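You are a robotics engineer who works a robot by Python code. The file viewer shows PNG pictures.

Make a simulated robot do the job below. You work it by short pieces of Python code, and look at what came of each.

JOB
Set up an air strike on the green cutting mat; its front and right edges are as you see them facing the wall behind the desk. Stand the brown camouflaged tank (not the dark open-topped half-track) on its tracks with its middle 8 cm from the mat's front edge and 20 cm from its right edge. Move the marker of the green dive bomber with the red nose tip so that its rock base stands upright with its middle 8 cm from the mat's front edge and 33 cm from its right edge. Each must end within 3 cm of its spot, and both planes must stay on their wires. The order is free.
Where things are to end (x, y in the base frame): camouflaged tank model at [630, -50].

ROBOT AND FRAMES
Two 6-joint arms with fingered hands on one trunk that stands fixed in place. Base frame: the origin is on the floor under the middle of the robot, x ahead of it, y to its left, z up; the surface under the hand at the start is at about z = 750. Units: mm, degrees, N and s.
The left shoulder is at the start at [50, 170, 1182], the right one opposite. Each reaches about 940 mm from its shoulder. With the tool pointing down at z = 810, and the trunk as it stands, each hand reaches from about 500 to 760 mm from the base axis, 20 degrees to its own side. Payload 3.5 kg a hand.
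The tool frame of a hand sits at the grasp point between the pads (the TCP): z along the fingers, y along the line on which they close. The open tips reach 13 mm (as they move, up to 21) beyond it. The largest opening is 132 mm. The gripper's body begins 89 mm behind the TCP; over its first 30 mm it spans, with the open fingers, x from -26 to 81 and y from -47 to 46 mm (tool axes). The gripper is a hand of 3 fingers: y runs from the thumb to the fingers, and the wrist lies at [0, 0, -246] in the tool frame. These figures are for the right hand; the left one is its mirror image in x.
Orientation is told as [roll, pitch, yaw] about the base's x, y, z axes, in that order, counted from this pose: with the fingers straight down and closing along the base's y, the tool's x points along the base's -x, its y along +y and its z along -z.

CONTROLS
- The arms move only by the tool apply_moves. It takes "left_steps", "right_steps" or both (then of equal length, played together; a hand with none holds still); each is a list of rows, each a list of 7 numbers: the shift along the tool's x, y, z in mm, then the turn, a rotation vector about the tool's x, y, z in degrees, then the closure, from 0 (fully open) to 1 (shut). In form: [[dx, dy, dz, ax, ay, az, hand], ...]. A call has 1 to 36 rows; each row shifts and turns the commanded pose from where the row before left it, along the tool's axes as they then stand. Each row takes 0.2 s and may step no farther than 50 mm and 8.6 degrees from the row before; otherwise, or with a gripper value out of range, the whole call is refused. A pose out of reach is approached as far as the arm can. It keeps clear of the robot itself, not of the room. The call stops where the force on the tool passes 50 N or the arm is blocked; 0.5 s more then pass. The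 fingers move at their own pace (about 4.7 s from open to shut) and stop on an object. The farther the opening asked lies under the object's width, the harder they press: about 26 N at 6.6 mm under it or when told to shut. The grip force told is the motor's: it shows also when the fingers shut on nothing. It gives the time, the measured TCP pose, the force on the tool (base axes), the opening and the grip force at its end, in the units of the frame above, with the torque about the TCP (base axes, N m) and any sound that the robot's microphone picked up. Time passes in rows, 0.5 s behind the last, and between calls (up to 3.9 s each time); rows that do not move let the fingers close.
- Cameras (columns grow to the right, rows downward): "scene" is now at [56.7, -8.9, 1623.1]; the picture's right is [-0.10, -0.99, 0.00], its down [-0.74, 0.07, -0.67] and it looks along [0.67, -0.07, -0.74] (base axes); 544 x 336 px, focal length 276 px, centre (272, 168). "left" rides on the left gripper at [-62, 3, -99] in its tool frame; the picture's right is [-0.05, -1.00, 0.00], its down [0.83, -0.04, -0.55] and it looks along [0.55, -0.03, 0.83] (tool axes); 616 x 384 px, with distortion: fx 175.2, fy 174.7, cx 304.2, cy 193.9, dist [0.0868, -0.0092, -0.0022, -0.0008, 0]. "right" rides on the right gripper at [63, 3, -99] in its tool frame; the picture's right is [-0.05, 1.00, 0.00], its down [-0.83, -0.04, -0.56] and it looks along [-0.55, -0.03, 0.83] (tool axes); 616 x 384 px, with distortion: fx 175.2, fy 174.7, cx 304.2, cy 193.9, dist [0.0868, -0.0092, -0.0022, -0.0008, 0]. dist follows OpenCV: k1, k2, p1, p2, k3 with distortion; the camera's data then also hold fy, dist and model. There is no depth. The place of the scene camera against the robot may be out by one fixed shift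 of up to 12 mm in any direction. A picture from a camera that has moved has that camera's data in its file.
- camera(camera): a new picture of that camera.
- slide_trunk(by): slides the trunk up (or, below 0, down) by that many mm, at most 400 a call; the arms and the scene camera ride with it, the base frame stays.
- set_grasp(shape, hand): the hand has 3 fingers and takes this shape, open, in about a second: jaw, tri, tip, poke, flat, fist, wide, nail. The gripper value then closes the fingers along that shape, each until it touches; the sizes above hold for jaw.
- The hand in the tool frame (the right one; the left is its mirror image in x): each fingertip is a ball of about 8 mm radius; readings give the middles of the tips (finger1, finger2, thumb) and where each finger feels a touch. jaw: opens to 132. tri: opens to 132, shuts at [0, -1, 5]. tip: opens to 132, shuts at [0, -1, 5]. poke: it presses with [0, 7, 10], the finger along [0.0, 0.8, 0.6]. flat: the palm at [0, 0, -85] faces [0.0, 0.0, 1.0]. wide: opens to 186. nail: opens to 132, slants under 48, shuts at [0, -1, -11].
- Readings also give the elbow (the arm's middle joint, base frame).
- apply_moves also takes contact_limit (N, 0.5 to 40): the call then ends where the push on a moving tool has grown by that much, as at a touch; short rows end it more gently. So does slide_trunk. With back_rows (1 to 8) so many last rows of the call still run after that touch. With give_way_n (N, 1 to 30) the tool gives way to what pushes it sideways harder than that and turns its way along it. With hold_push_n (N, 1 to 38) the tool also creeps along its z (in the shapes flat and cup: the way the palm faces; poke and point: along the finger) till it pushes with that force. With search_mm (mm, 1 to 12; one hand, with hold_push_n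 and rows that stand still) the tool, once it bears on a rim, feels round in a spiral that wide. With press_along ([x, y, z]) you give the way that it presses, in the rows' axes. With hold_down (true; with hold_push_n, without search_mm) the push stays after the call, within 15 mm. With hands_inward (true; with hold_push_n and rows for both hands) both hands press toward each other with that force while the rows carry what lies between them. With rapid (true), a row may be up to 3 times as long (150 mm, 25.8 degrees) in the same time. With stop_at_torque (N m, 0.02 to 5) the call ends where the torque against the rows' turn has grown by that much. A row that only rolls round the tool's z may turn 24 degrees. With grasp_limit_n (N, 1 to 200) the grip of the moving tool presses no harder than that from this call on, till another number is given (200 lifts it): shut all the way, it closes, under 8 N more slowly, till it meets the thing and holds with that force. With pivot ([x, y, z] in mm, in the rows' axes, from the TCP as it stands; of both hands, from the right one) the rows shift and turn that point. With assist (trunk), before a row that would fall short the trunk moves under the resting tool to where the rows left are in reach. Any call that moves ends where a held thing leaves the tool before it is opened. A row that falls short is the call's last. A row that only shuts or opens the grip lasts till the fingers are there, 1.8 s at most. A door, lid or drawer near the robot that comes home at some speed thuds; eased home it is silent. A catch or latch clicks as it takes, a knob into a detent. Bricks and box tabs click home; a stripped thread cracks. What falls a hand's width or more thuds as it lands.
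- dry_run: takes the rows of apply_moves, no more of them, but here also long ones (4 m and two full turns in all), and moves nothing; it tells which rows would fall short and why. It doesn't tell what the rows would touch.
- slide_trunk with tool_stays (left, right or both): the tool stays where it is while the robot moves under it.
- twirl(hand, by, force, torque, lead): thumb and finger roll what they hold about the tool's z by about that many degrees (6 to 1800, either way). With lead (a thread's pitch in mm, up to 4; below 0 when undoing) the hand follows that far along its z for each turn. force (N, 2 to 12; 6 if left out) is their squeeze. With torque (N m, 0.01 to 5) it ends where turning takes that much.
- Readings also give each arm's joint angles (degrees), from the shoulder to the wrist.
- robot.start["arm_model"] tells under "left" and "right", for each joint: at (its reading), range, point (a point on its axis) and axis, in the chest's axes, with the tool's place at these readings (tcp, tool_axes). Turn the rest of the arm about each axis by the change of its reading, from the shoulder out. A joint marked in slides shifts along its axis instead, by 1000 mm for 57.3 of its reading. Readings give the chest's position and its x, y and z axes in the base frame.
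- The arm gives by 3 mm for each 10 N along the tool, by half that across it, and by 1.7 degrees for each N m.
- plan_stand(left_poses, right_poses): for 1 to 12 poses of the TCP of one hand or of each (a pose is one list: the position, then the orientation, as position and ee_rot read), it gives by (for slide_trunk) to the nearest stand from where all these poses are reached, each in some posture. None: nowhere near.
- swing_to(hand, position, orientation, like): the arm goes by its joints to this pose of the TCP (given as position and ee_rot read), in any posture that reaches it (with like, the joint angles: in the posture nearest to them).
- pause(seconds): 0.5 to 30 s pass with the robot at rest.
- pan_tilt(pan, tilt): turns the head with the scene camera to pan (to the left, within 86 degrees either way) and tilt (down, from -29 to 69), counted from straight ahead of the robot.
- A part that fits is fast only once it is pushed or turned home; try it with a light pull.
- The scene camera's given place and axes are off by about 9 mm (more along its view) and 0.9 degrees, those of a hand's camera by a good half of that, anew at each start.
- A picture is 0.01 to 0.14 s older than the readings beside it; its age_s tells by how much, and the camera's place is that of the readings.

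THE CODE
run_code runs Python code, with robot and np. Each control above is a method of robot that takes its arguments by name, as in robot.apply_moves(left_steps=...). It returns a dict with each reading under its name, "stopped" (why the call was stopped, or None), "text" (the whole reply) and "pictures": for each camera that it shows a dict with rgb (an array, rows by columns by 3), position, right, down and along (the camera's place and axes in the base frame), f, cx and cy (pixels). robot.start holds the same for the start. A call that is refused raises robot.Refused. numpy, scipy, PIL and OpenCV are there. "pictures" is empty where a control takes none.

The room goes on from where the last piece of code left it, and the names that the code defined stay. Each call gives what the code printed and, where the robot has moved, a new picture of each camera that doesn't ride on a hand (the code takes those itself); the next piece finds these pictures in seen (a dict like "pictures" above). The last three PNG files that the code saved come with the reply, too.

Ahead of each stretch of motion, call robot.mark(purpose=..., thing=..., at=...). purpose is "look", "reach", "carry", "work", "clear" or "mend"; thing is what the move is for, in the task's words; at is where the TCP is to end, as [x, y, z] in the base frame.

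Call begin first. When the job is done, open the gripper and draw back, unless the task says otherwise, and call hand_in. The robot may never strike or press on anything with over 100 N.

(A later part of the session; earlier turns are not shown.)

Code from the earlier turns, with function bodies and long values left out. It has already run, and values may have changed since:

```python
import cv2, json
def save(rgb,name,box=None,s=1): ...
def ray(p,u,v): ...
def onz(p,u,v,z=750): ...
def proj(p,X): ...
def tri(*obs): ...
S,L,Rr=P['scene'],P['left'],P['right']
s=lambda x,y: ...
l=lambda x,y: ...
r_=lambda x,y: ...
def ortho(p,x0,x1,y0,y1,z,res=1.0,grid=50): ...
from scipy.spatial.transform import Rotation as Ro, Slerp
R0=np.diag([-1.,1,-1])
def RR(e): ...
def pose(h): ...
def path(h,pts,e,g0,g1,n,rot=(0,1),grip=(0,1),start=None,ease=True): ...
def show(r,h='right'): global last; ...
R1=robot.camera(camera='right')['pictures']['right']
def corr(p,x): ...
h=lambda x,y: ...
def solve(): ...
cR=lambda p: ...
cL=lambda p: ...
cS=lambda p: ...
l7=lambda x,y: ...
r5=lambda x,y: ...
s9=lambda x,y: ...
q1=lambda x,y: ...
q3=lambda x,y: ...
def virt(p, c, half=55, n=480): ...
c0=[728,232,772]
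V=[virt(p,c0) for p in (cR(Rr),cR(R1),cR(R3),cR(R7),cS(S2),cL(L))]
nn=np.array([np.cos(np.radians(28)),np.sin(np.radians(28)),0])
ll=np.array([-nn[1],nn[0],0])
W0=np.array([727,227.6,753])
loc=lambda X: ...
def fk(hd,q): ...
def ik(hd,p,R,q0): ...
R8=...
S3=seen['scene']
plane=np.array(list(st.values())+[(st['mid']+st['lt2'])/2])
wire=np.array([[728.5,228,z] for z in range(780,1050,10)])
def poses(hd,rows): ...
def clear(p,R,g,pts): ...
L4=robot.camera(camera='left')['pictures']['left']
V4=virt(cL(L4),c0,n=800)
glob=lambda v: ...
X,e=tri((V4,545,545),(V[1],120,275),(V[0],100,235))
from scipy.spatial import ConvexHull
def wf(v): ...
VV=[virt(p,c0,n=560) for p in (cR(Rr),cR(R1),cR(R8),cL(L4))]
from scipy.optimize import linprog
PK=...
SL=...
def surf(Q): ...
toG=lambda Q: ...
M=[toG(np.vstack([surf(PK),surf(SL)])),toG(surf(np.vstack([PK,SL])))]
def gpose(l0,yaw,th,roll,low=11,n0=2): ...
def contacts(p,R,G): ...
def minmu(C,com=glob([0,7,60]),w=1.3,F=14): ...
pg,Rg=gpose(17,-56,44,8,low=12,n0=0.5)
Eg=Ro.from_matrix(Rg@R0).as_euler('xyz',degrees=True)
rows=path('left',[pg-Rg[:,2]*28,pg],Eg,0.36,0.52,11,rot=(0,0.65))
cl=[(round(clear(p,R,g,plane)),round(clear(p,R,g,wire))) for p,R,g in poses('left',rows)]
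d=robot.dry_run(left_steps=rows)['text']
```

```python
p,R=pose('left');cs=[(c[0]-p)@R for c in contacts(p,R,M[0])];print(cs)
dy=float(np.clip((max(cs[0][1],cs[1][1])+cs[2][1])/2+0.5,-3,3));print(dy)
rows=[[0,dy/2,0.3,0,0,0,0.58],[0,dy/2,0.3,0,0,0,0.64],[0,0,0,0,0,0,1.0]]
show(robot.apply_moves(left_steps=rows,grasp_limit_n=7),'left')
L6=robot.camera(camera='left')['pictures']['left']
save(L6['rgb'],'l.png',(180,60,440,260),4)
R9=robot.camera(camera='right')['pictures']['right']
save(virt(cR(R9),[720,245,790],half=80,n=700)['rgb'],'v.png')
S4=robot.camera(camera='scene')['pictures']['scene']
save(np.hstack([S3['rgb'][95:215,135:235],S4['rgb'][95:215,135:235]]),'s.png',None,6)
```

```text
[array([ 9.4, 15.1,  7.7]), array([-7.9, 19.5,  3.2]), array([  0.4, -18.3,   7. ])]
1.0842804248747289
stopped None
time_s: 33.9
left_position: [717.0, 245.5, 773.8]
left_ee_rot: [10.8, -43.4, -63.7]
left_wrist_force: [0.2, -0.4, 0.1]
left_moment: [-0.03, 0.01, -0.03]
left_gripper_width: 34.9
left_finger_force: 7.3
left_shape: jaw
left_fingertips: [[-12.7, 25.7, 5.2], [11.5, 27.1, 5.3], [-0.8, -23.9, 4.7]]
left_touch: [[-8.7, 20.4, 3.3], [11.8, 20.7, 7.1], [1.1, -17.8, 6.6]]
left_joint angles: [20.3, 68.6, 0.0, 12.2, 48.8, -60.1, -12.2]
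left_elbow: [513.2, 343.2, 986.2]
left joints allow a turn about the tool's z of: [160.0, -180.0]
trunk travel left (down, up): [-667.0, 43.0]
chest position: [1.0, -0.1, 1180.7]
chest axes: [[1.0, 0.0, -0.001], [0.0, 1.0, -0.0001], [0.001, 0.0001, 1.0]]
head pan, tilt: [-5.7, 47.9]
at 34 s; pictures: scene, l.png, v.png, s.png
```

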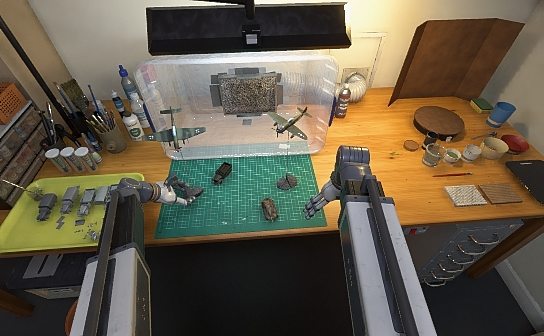

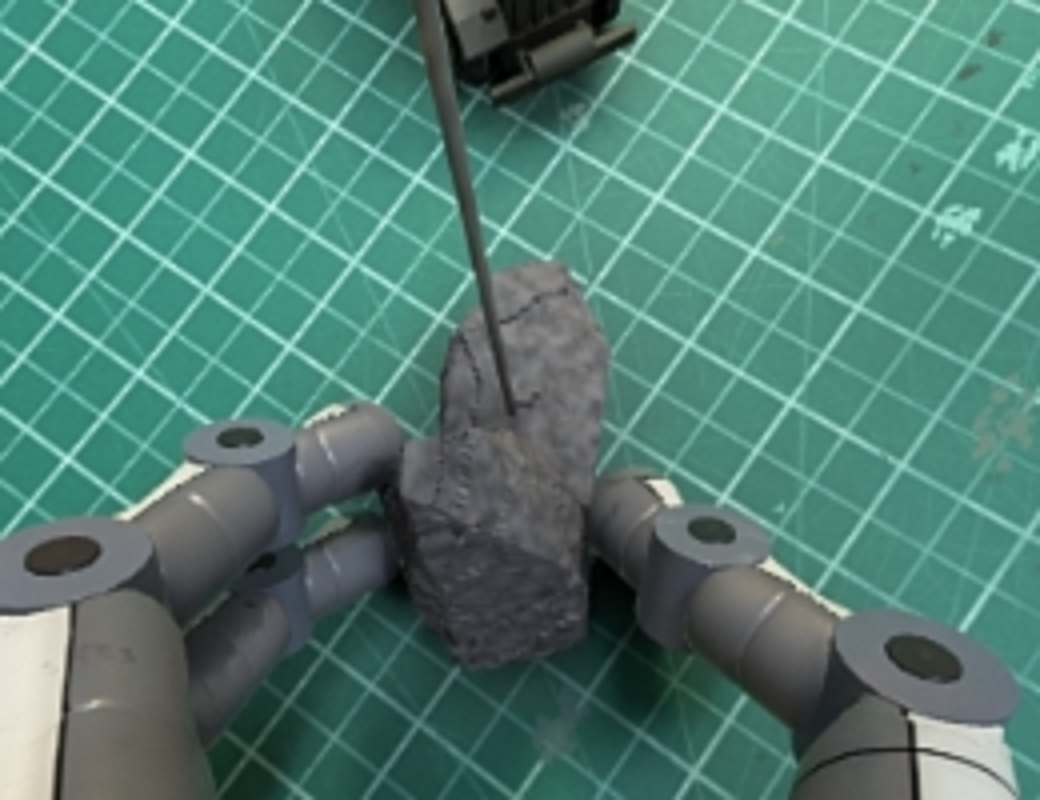

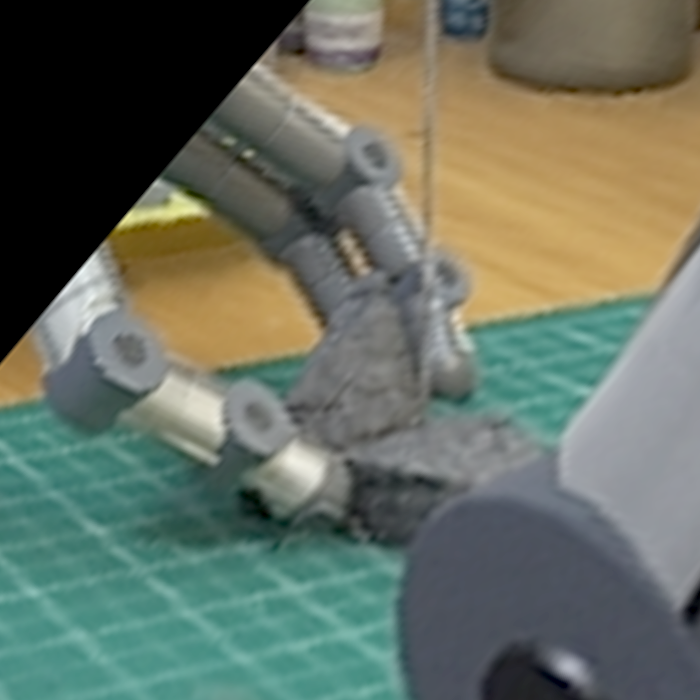

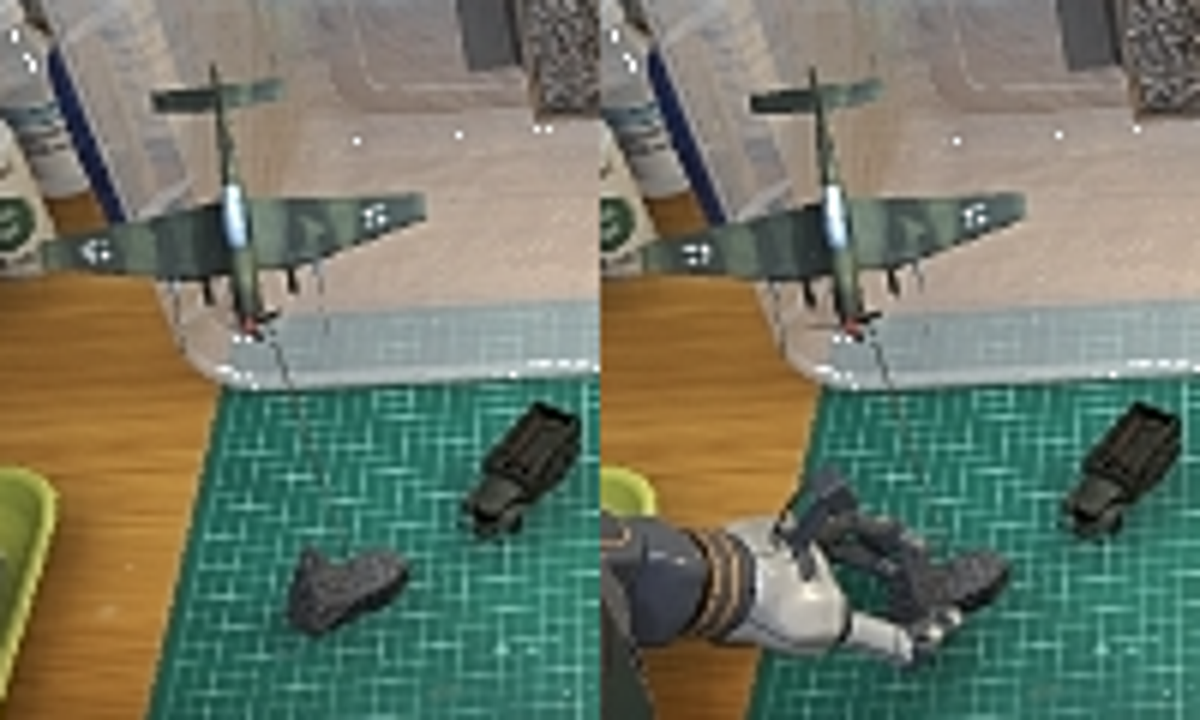

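```python
pG,RG=pose('left')
rc=glob([1,6,0]);goal=pG+np.array([630.5,80,753])-rc;print(rc,goal)
robot.mark(purpose='carry',thing="green dive bomber's marker",at=[float(v) for v in goal])
rows=[[0,0,0,0,0,0,1.]]+path('left',[pG+[0,0,9]],None,1,1,5)
show(robot.apply_moves(left_steps=rows,grasp_limit_n=13),'left')
L7=robot.camera(camera='left')['pictures']['left']
save(L7['rgb'],'l.png',(180,60,440,260),4)
S5=robot.camera(camera='scene')['pictures']['scene']
save(np.hstack([S4['rgb'][95:215,135:235],S5['rgb'][95:215,135:235]]),'s.png',None,6)
```

```text
[725.1 233.4 753. ] [622.4  92.1 773.8]
stopped None
time_s: 35.4
left_position: [716.8, 246.8, 782.7]
left_ee_rot: [10.8, -43.4, -63.7]
left_wrist_force: [-0.3, 0.7, -1.9]
left_moment: [0.01, 0.01, 0.02]
left_gripper_width: 32.6
left_finger_force: 13.2
left_shape: jaw
left_fingertips: [[-12.0, 23.7, 5.0], [12.6, 25.9, 5.3], [-0.8, -23.3, 3.4]]
left_touch: [[-7.4, 20.6, 3.6], [11.6, 21.3, 7.5], [1.2, -17.7, 6.2]]
left_joint angles: [20.4, 69.3, 0.0, 12.0, 48.5, -60.6, -11.5]
left_elbow: [513.8, 343.5, 994.2]
left joints allow a turn about the tool's z of: [160.0, -180.0]
trunk travel left (down, up): [-667.0, 43.0]
chest position: [1.1, 0.0, 1180.7]
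chest axes: [[1.0, 0.0, -0.001], [0.0, 1.0, -0.0002], [0.001, 0.0002, 1.0]]
head pan, tilt: [-5.7, 47.9]
at 35 s; pictures: scene, l.png, s.png
```

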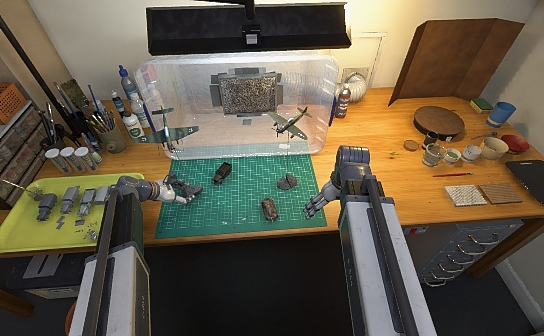

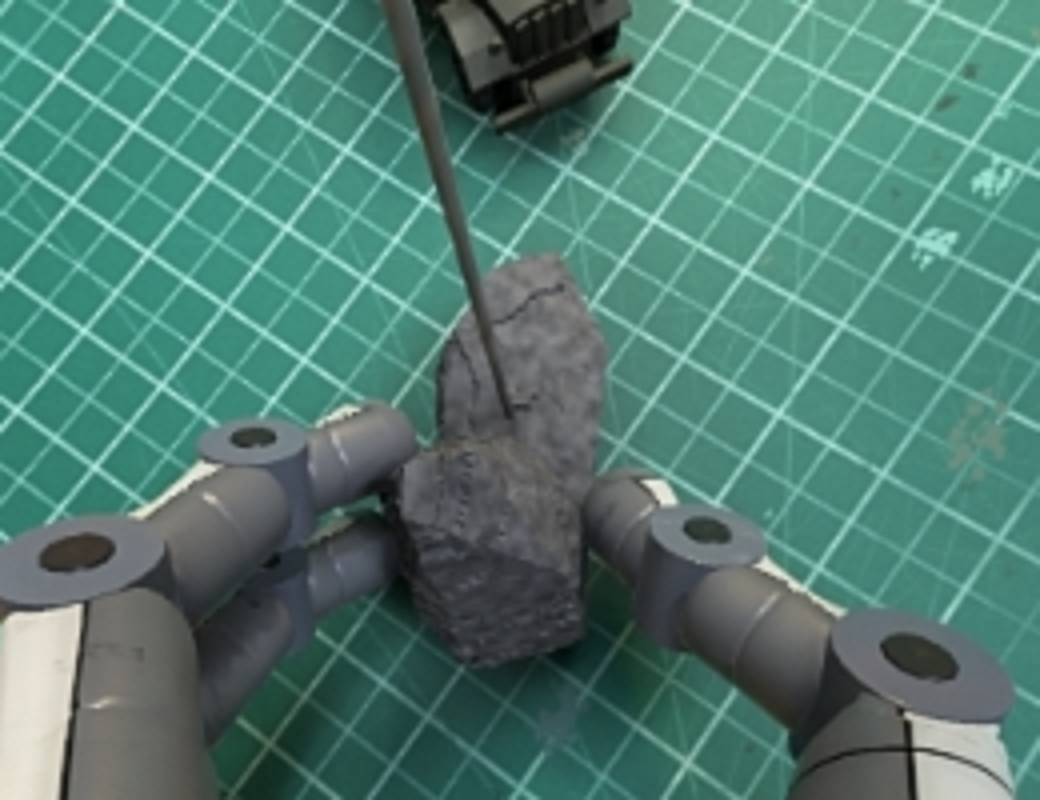

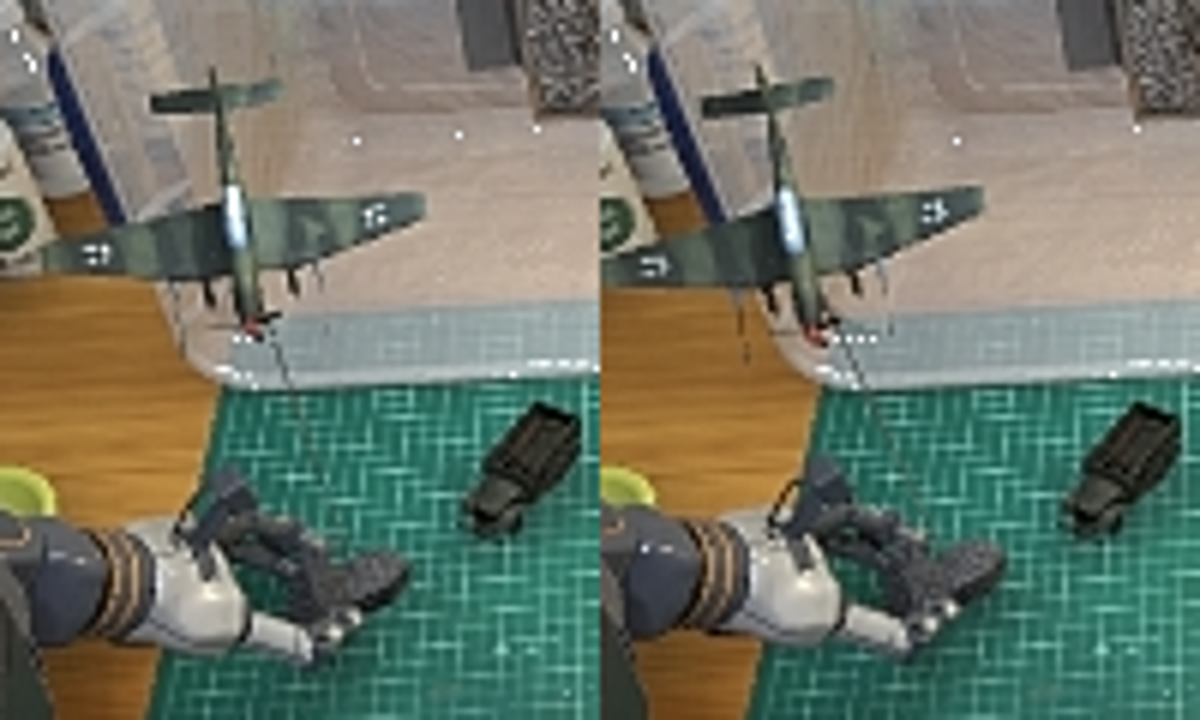

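```python
a=onz(cS(S4),135+237/6-.5,95+228/6-.5,1060);b=onz(cS(S5),135+193/6-.5,95+230/6-.5,1068)
print(a,b,b-a)
r=robot.camera(camera='left');L8=r['pictures']['left'];print(r['text'])
S6=robot.camera(camera='scene')['pictures']['scene']
def wire_line(p,rows_=range(5,150,8)):
    return None
save(np.hstack([L6['rgb'][0:240,230:380],L7['rgb'][0:240,230:380],L8['rgb'][0:240,230:380]]),'l.png',None,3)
save(np.hstack([S5['rgb'][95:215,135:235],S6['rgb'][95:215,135:235]]),'s.png',None,6)
R10=robot.camera(camera='right')['pictures']['right']
save(virt(cR(R10),[720,245,790],half=80,n=700)['rgb'],'v.png')
```

```text
[ 732.8  229.4 1060. ] [ 723.3  247.7 1068. ] [-9.5 18.3  8. ]
taken
at 35 s; pictures: l.png, s.png, v.png
```

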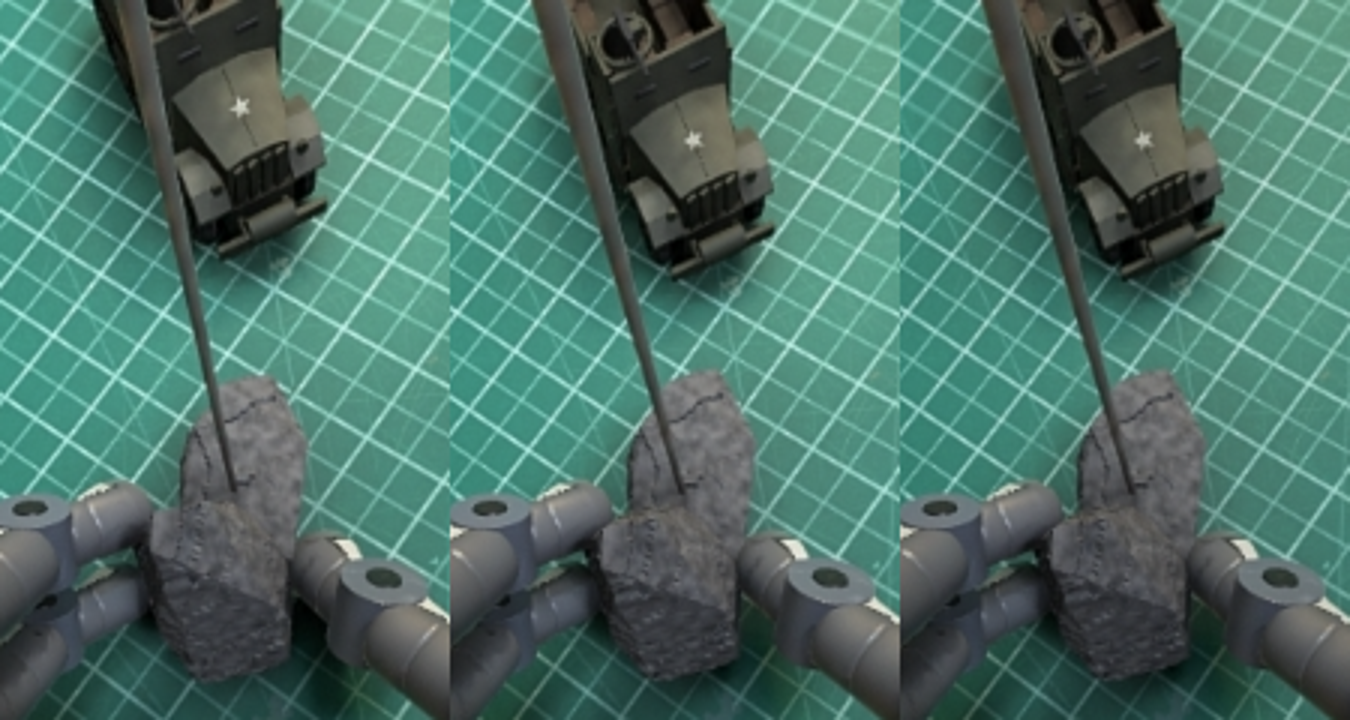

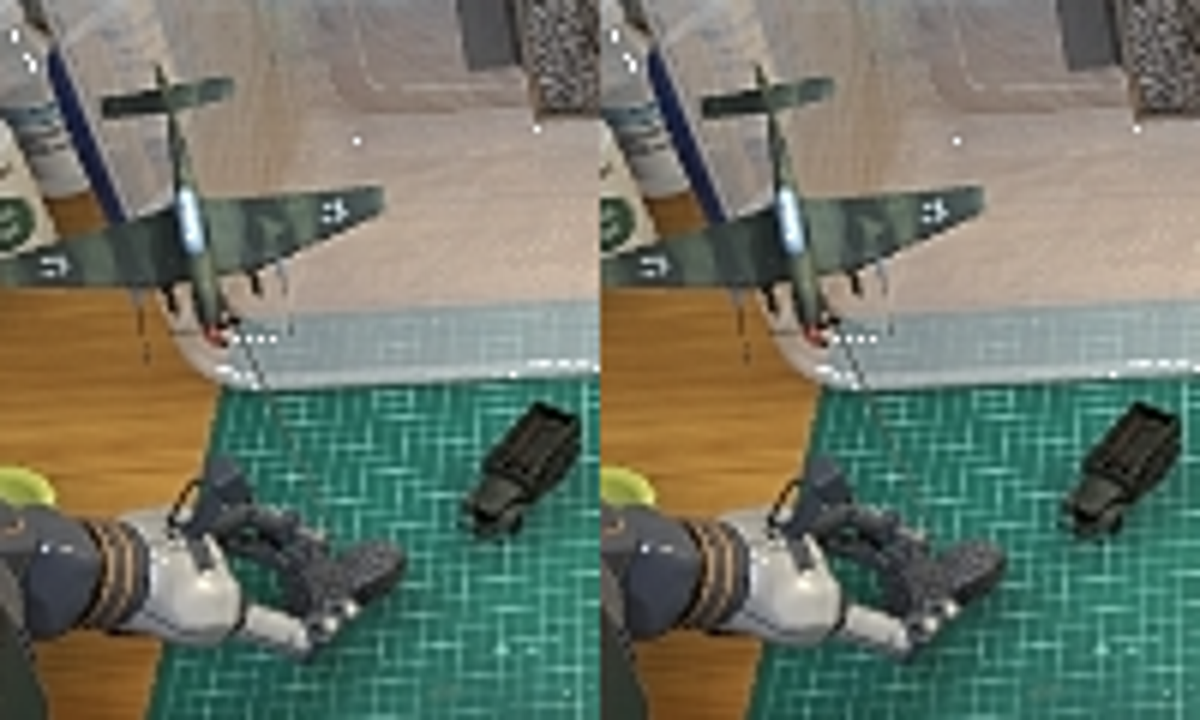

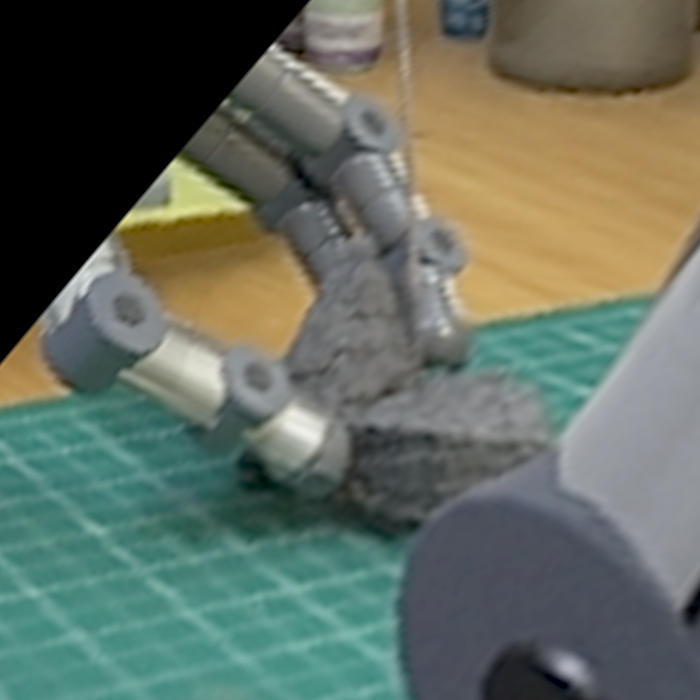

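```python
p,R=pose('left')
w=np.array([-9.3,17.2,295.]);w/=np.linalg.norm(w);ax=np.cross(w,[0,0,1.])
Rn=Ro.from_rotvec(ax).as_matrix()@R;En=Ro.from_matrix(Rn@R0).as_euler('xyz',degrees=True)
def smooth(hd,q,Rb,n,g,bump=0,rot=0.7):
    p0,Ra=pose(hd);sl=Slerp([0,1],Ro.from_matrix([Ra,Rb]));rows=[];p,R=p0,Ra
    for i in range(1,n+1):
        t=i/n;u=3*t*t-2*t**3;a=min(t/rot,1);a=3*a*a-2*a**3
        x=p0+(q-p0)*u+[0,0,bump*np.sin(np.pi*t)];Rx=sl(a).as_matrix()
        rows.append([float(v) for v in [*(R.T@(x-p)),*Ro.from_matrix(R.T@Rx).as_rotvec(degrees=True),g]]);p,R=x,Rx
    return rows
rows=smooth('left',goal+[0,0,6],Rn,22,1.,bump=4)
pe,Re,_=poses('left',rows)[-1];print(En,clear(pe,Re,.75,plane+pe-pG))
d=robot.dry_run(left_steps=rows)['text'];print(d)
if d.startswith('every'):
    show(robot.apply_moves(left_steps=rows),'left')
    L9=robot.camera(camera='left')['pictures']['left']
    save(np.hstack([L8['rgb'][0:240,200:420],L9['rgb'][0:240,200:420]]),'l.png',None,3)
    S7=robot.camera(camera='scene')['pictures']['scene']
    save(S7['rgb'],'s.png',(150,95,340,250),6)
    R11=robot.camera(camera='right')['pictures']['right']
    save(virt(cR(R11),[630,80,790],half=80,n=700)['rgb'],'v.png')
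```

```text
[ 10.6 -39.6 -63.6] 83.12778696334226
every row is in reach
left fingertips at the last pose, as now bent (base frame): [[649.0, 94.0, 787.0], [642.0, 112.0, 772.0], [606.0, 78.0, 774.0]]
stopped None
time_s: 40.2
left_position: [623.0, 92.8, 781.2]
left_ee_rot: [10.6, -39.9, -63.6]
left_wrist_force: [0.2, -0.1, -2.5]
left_moment: [0.0, 0.06, -0.01]
left_gripper_width: 32.1
left_finger_force: 13.4
left_shape: jaw
left_fingertips: [[-11.7, 23.1, 5.2], [12.6, 25.9, 5.3], [-0.8, -23.3, 3.4]]
left_touch: [[-7.2, 20.2, 2.6], [11.4, 21.3, 6.5], [1.1, -17.5, 5.8]]
left_joint angles: [5.1, 65.1, 0.0, 5.3, 45.5, -47.1, -1.5]
left_elbow: [421.8, 204.0, 1011.8]
left joints allow a turn about the tool's z of: [170.0, -170.0]
trunk travel left (down, up): [-667.0, 43.0]
chest position: [1.0, -0.2, 1180.7]
chest axes: [[1.0, 0.0, -0.0009], [0.0, 1.0, 0.0], [0.0009, 0.0, 1.0]]
head pan, tilt: [-5.7, 47.9]
at 40 s; pictures: scene, l.png, s.png, v.png
```

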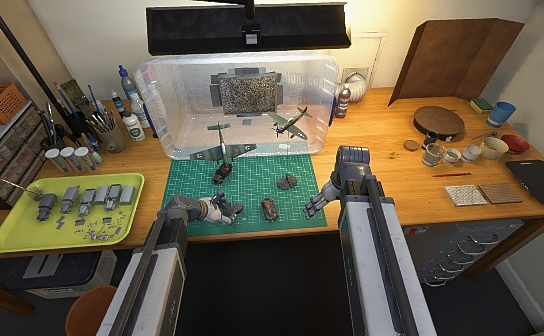

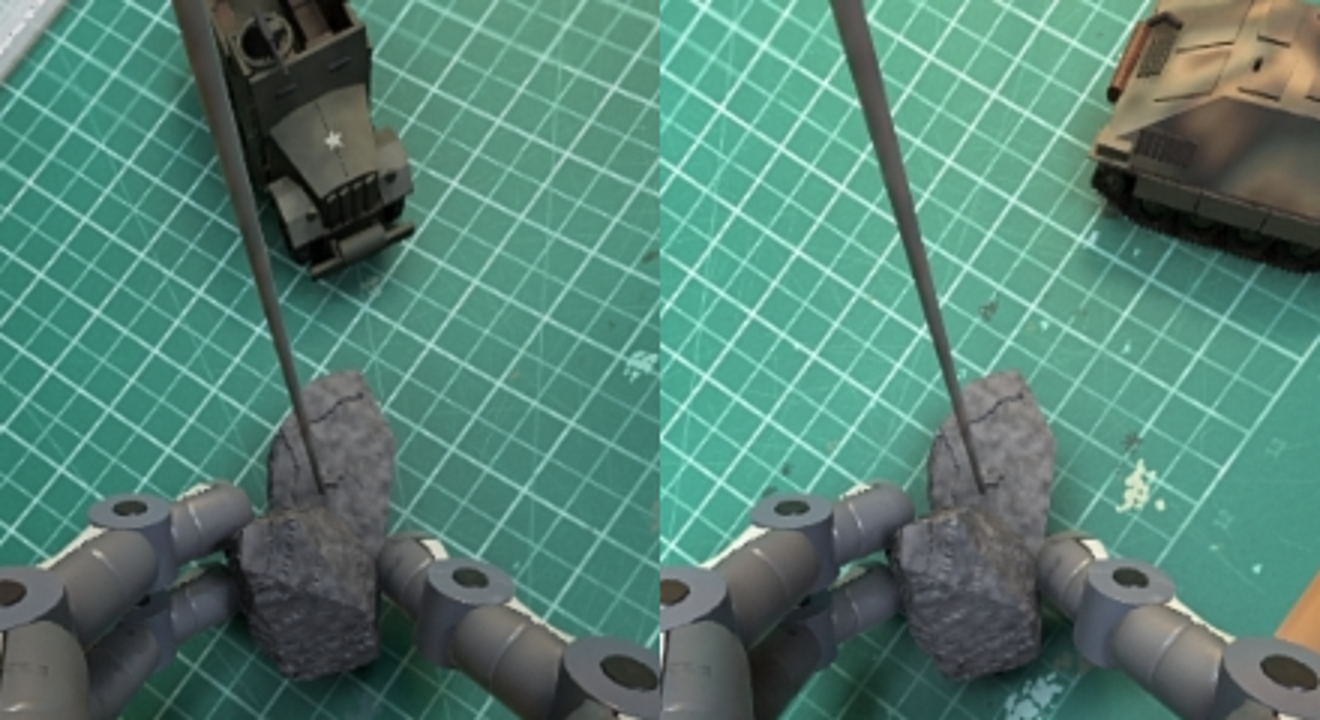

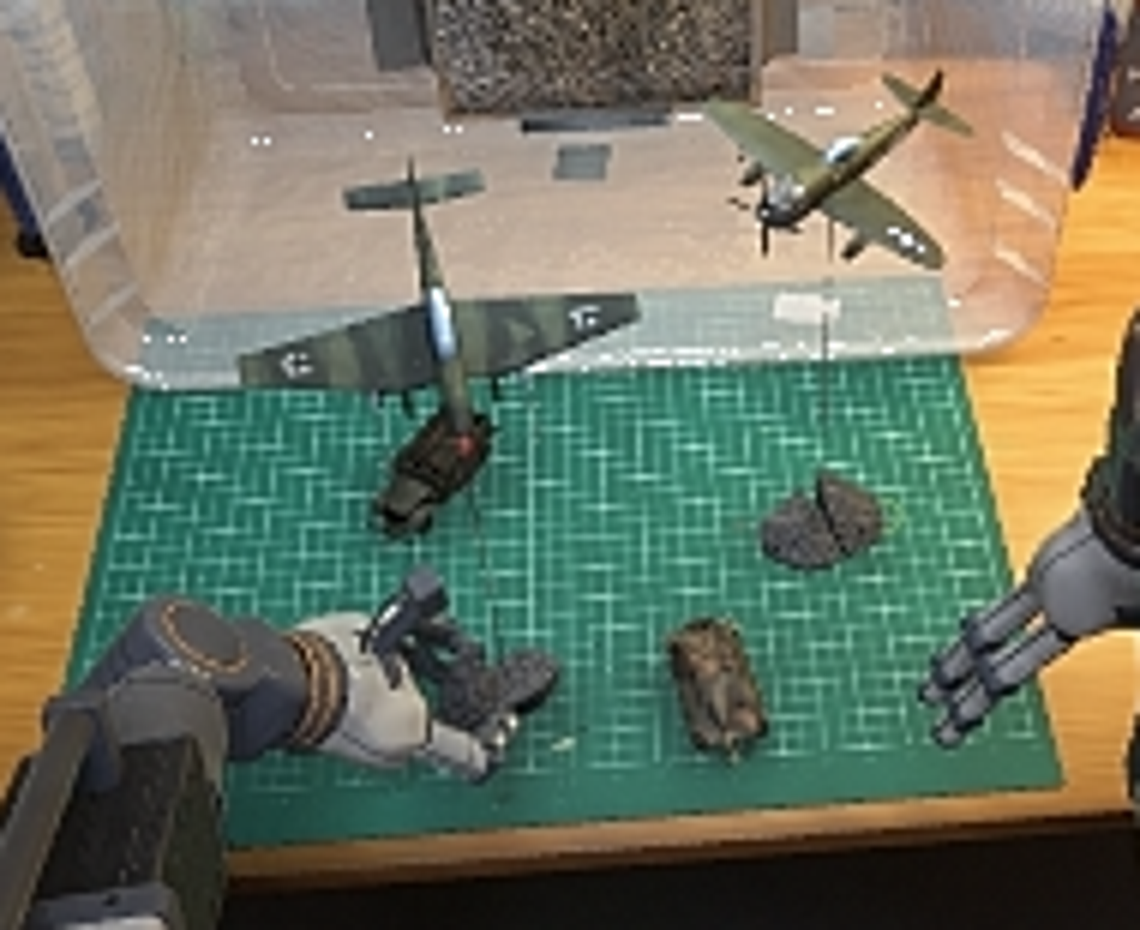

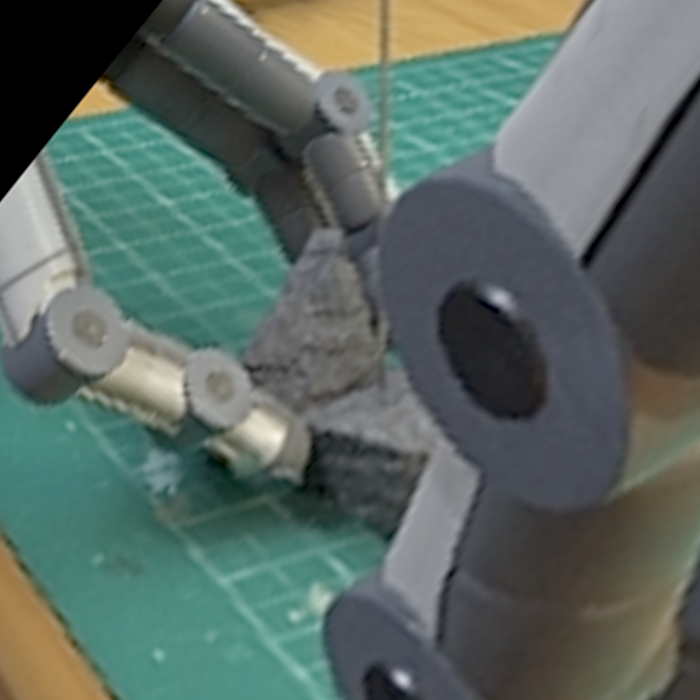

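```python
print('plane',onz(cS(S7),150+443/6-.5,95+337/6-.5,1067))
p,R=pose('left')
rows=path('left',[[p[0],p[1],770.5]],None,1,1,7,ease=False)
show(robot.apply_moves(left_steps=rows,contact_limit=3),'left')
L10=robot.camera(camera='left')['pictures']['left']
save(np.hstack([L9['rgb'][0:240,200:420],L10['rgb'][0:240,200:420]]),'l.png',None,3)
S8=robot.camera(camera='scene')['pictures']['scene']
save(S8['rgb'],'s.png',(150,95,340,250),6)
```

```text
plane [ 633.3   75.6 1067. ]
stopped stopped in row 6 (left hand): the force on the tool changed by as much as was asked; the commanded pose now lies on the row's line, as far along as the tool got
time_s: 41.9
left_position: [623.1, 91.3, 775.1]
left_ee_rot: [10.6, -39.9, -63.6]
left_wrist_force: [0.0, 0.3, -0.7]
left_moment: [0.05, 0.01, -0.01]
left_gripper_width: 32.3
left_finger_force: 13.0
left_shape: jaw
left_fingertips: [[-11.7, 23.1, 5.2], [12.6, 25.9, 5.3], [0.1, -23.2, 4.4]]
left_touch: [[-6.7, 19.3, 2.6], [10.9, 21.4, 6.4], [0.5, -17.8, 6.2]]
left_joint angles: [5.2, 64.6, 0.0, 5.4, 45.9, -46.7, -2.1]
left_elbow: [422.9, 203.7, 1002.8]
left joints allow a turn about the tool's z of: [170.0, -170.0]
trunk travel left (down, up): [-667.0, 43.0]
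chest position: [0.9, -0.2, 1180.7]
chest axes: [[1.0, 0.0, -0.0009], [0.0, 1.0, 0.0], [0.0009, 0.0, 1.0]]
head pan, tilt: [-5.7, 47.9]
stopped in row 6 (left hand): the force on the tool changed by as much as was asked; the commanded pose now lies on the row's line, as far along as the tool got
at 42 s; pictures: scene, l.png, s.png
```

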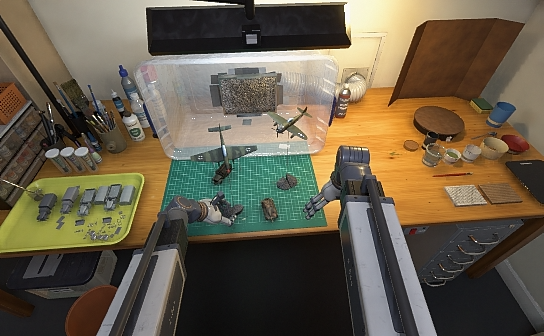

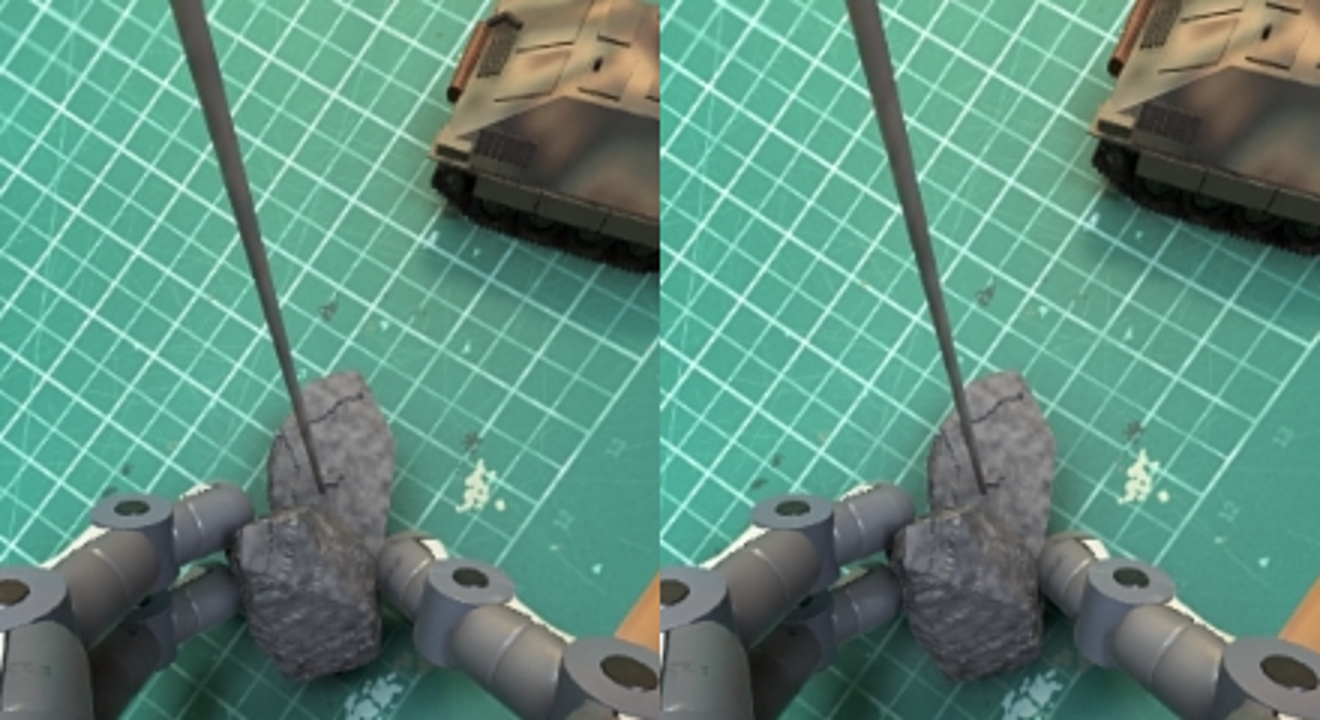

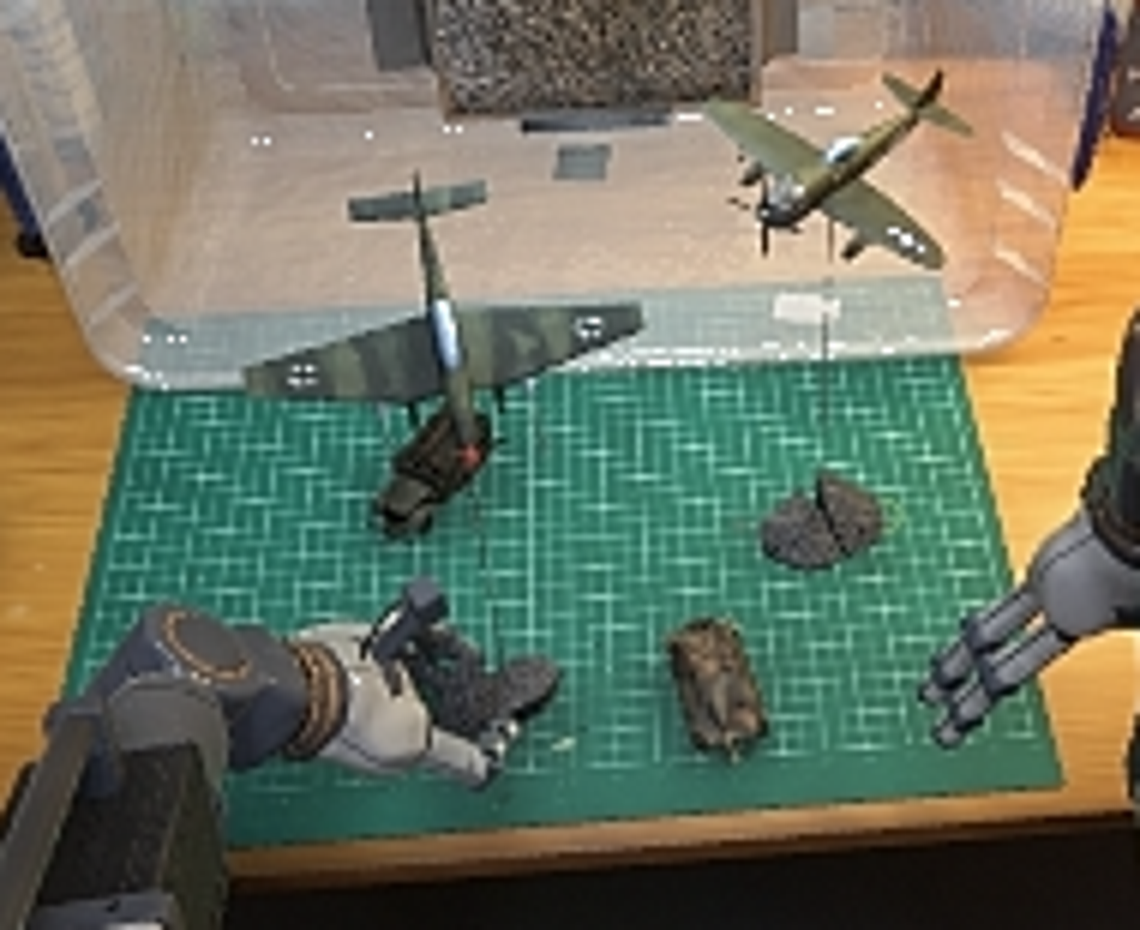

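```python
robot.mark(purpose='clear',thing="green dive bomber's marker",at=[545,270,880])
show(robot.apply_moves(left_steps=[[0,0,0,0,0,0,g] for g in (0.74,0.70,0.66,0.5)]),'left')
L11=robot.camera(camera='left')['pictures']['left']
save(L11['rgb'],'l.png',(180,0,480,260),3)
pl2=plane+(goal-pG);w2=wire+(goal-pG)
rows=path('left',[[600,135,812],[545,270,880]],None,0.5,0,14,grip=(0.15,0.8))
print([(round(clear(p,R,g,pl2)),round(clear(p,R,g,w2))) for p,R,g in poses('left',rows)])
print(robot.dry_run(left_steps=rows)['text'])
```

```text
stopped None
time_s: 43.6
left_position: [624.5, 93.2, 774.4]
left_ee_rot: [10.6, -39.7, -63.7]
left_wrist_force: [0.5, 0.9, 0.3]
left_mean force: [-0.1, -0.16, 0.3]
left_moment: [0.01, -0.01, 0.01]
left_gripper_width: 65.0
left_finger_force: 0.1
left_shape: jaw
left_fingertips: [[-12.0, 39.6, 4.8], [12.1, 40.9, 4.6], [0.4, -41.9, 3.7]]
left_joint angles: [5.1, 64.6, 0.0, 5.4, 45.5, -46.7, -1.8]
left_elbow: [423.0, 202.6, 1005.9]
left joints allow a turn about the tool's z of: [170.0, -170.0]
trunk travel left (down, up): [-667.0, 43.0]
chest position: [0.9, -0.3, 1180.8]
chest axes: [[1.0, 0.0, -0.0008], [0.0, 1.0, 0.0001], [0.0008, -0.0001, 1.0]]
head pan, tilt: [-5.7, 47.9]
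[(85, 23), (79, 31), (71, 40), (65, 53), (63, 69), (65, 87), (73, 105), (84, 123), (98, 141), (107, 157), (114, 172), (123, 184), (130, 194), (135, 201)]
every row is in reach
left fingertips at the last pose, as now bent (base frame): [[582.0, 280.0, 889.0], [575.0, 297.0, 874.0], [510.0, 244.0, 870.0]]
at 44 s; pictures: scene, l.png
```

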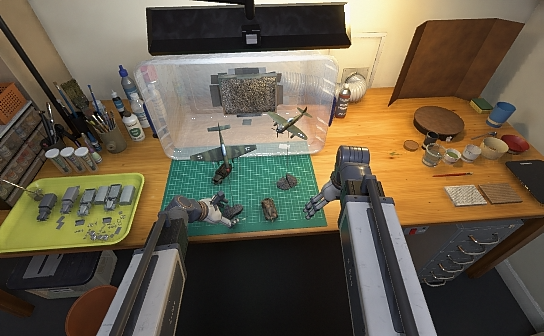

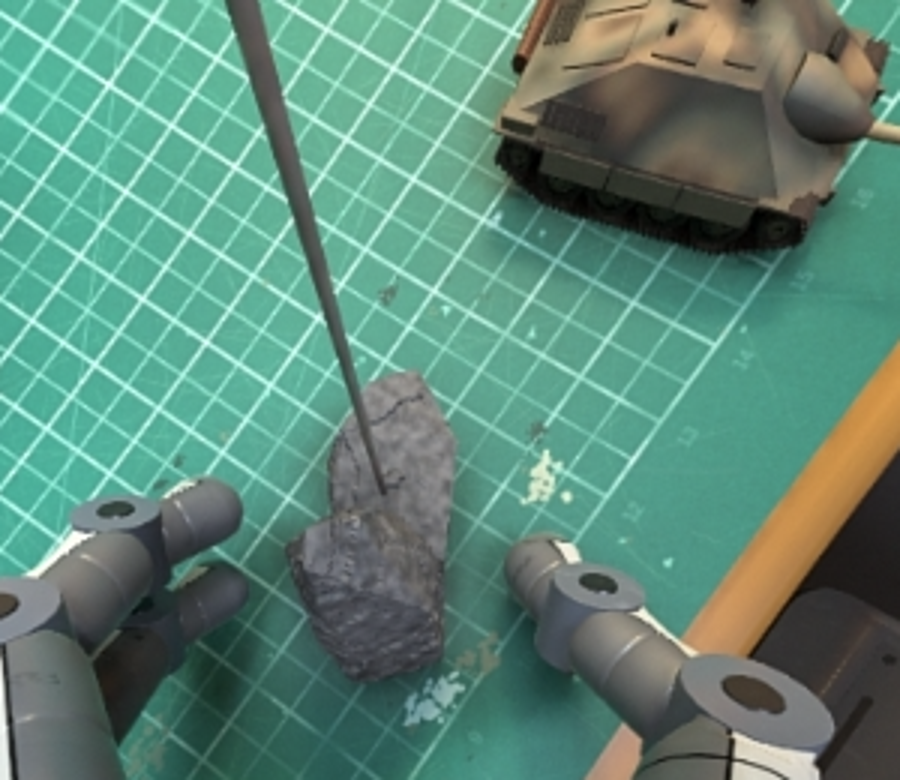

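```python
show(robot.apply_moves(left_steps=rows),'left')
S9=robot.camera(camera='scene')['pictures']['scene']
save(S9['rgb'],'s.png',(150,95,340,250),6)
im=ortho(cS(S9),520,920,-280,380,760,1.8)
for x,y in ((630,-50),(630,80)): cv2.circle(im,(int((380-y)*1.8),int((920-x)*1.8)),54,(255,255,0),1)
save(im,'o.png')
print('wire foot',onz(cL(L11),180+384/3-.5,493/3-.5,776))
```

```text
stopped None
time_s: 46.8
left_position: [543.1, 269.8, 879.4]
left_ee_rot: [10.7, -39.8, -63.8]
left_wrist_force: [-0.1, -0.4, 0.8]
left_moment: [0.01, 0.0, 0.02]
left_gripper_width: 132.1
left_finger_force: 0.1
left_shape: jaw
left_fingertips: [[-11.6, 74.1, 6.4], [12.1, 74.1, 6.0], [-0.1, -74.8, 5.3]]
left_joint angles: [29.8, 75.3, 0.0, 2.0, 42.7, -70.5, -12.7]
left_elbow: [348.6, 341.8, 1093.3]
left joints allow a turn about the tool's z of: [160.0, -180.0]
trunk travel left (down, up): [-667.0, 43.0]
chest position: [0.8, 0.0, 1180.8]
chest axes: [[1.0, 0.0, -0.0007], [0.0, 1.0, -0.0002], [0.0007, 0.0002, 1.0]]
head pan, tilt: [-5.7, 47.9]
wire foot [630.9  72.9 776. ]
at 47 s; pictures: scene, s.png, o.png
```

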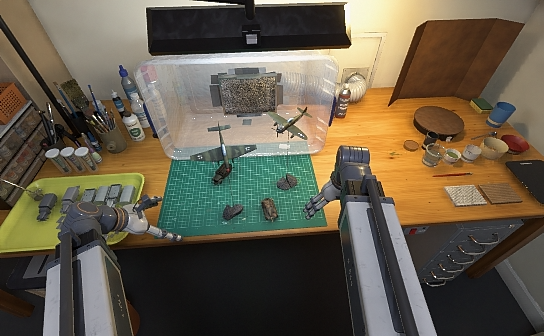

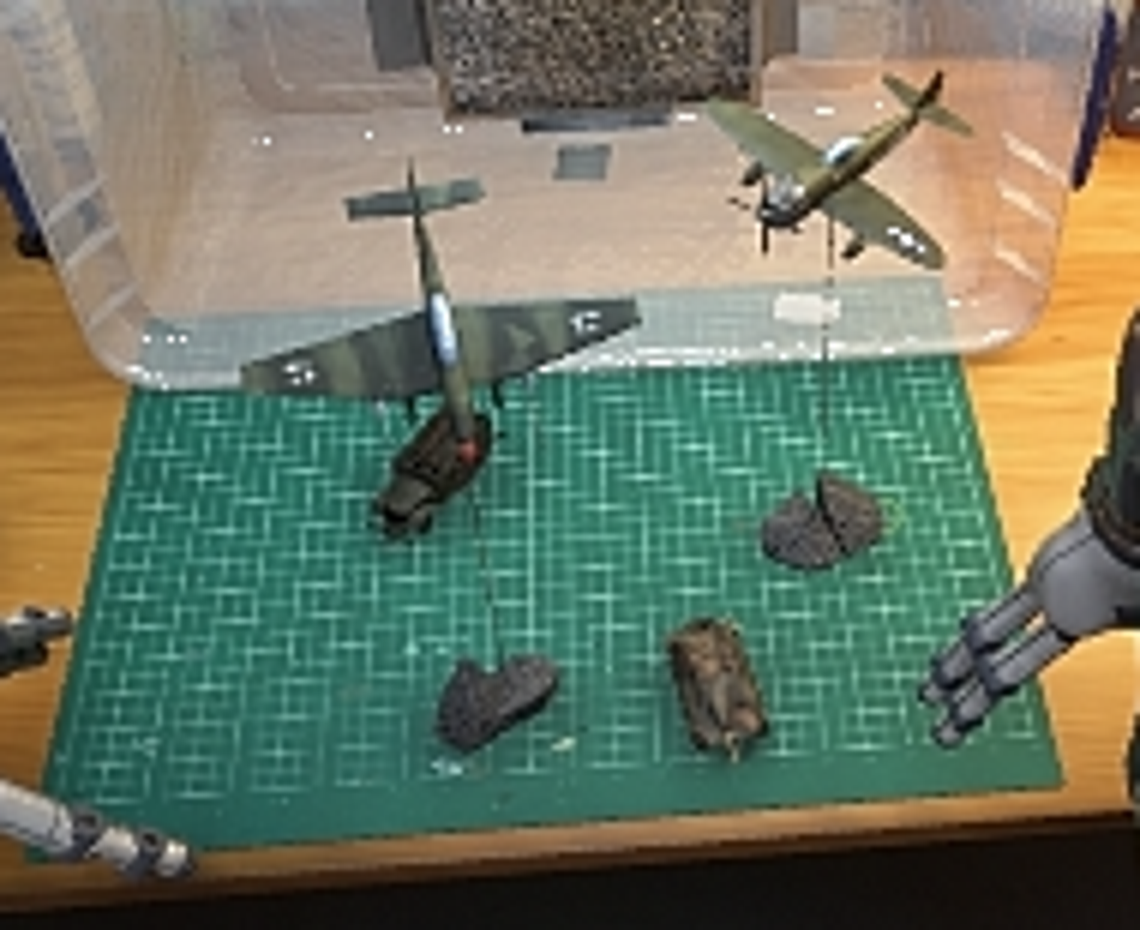

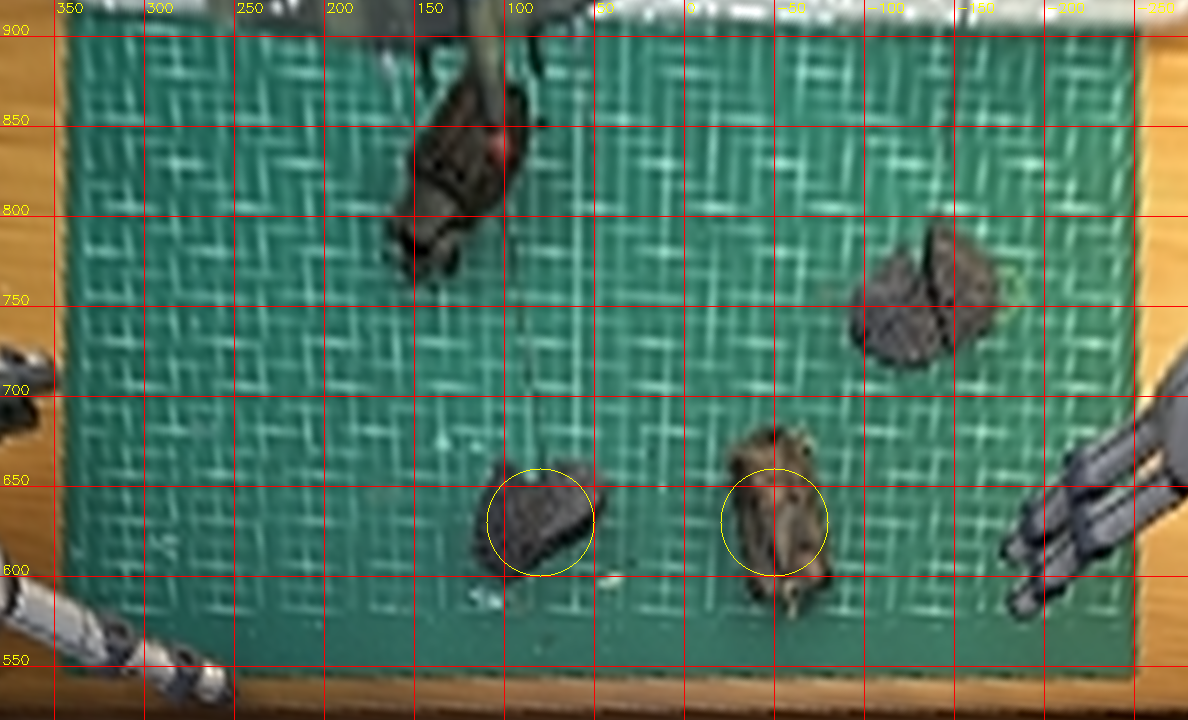

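Request:
hand_in()

```text
Handed in.
```

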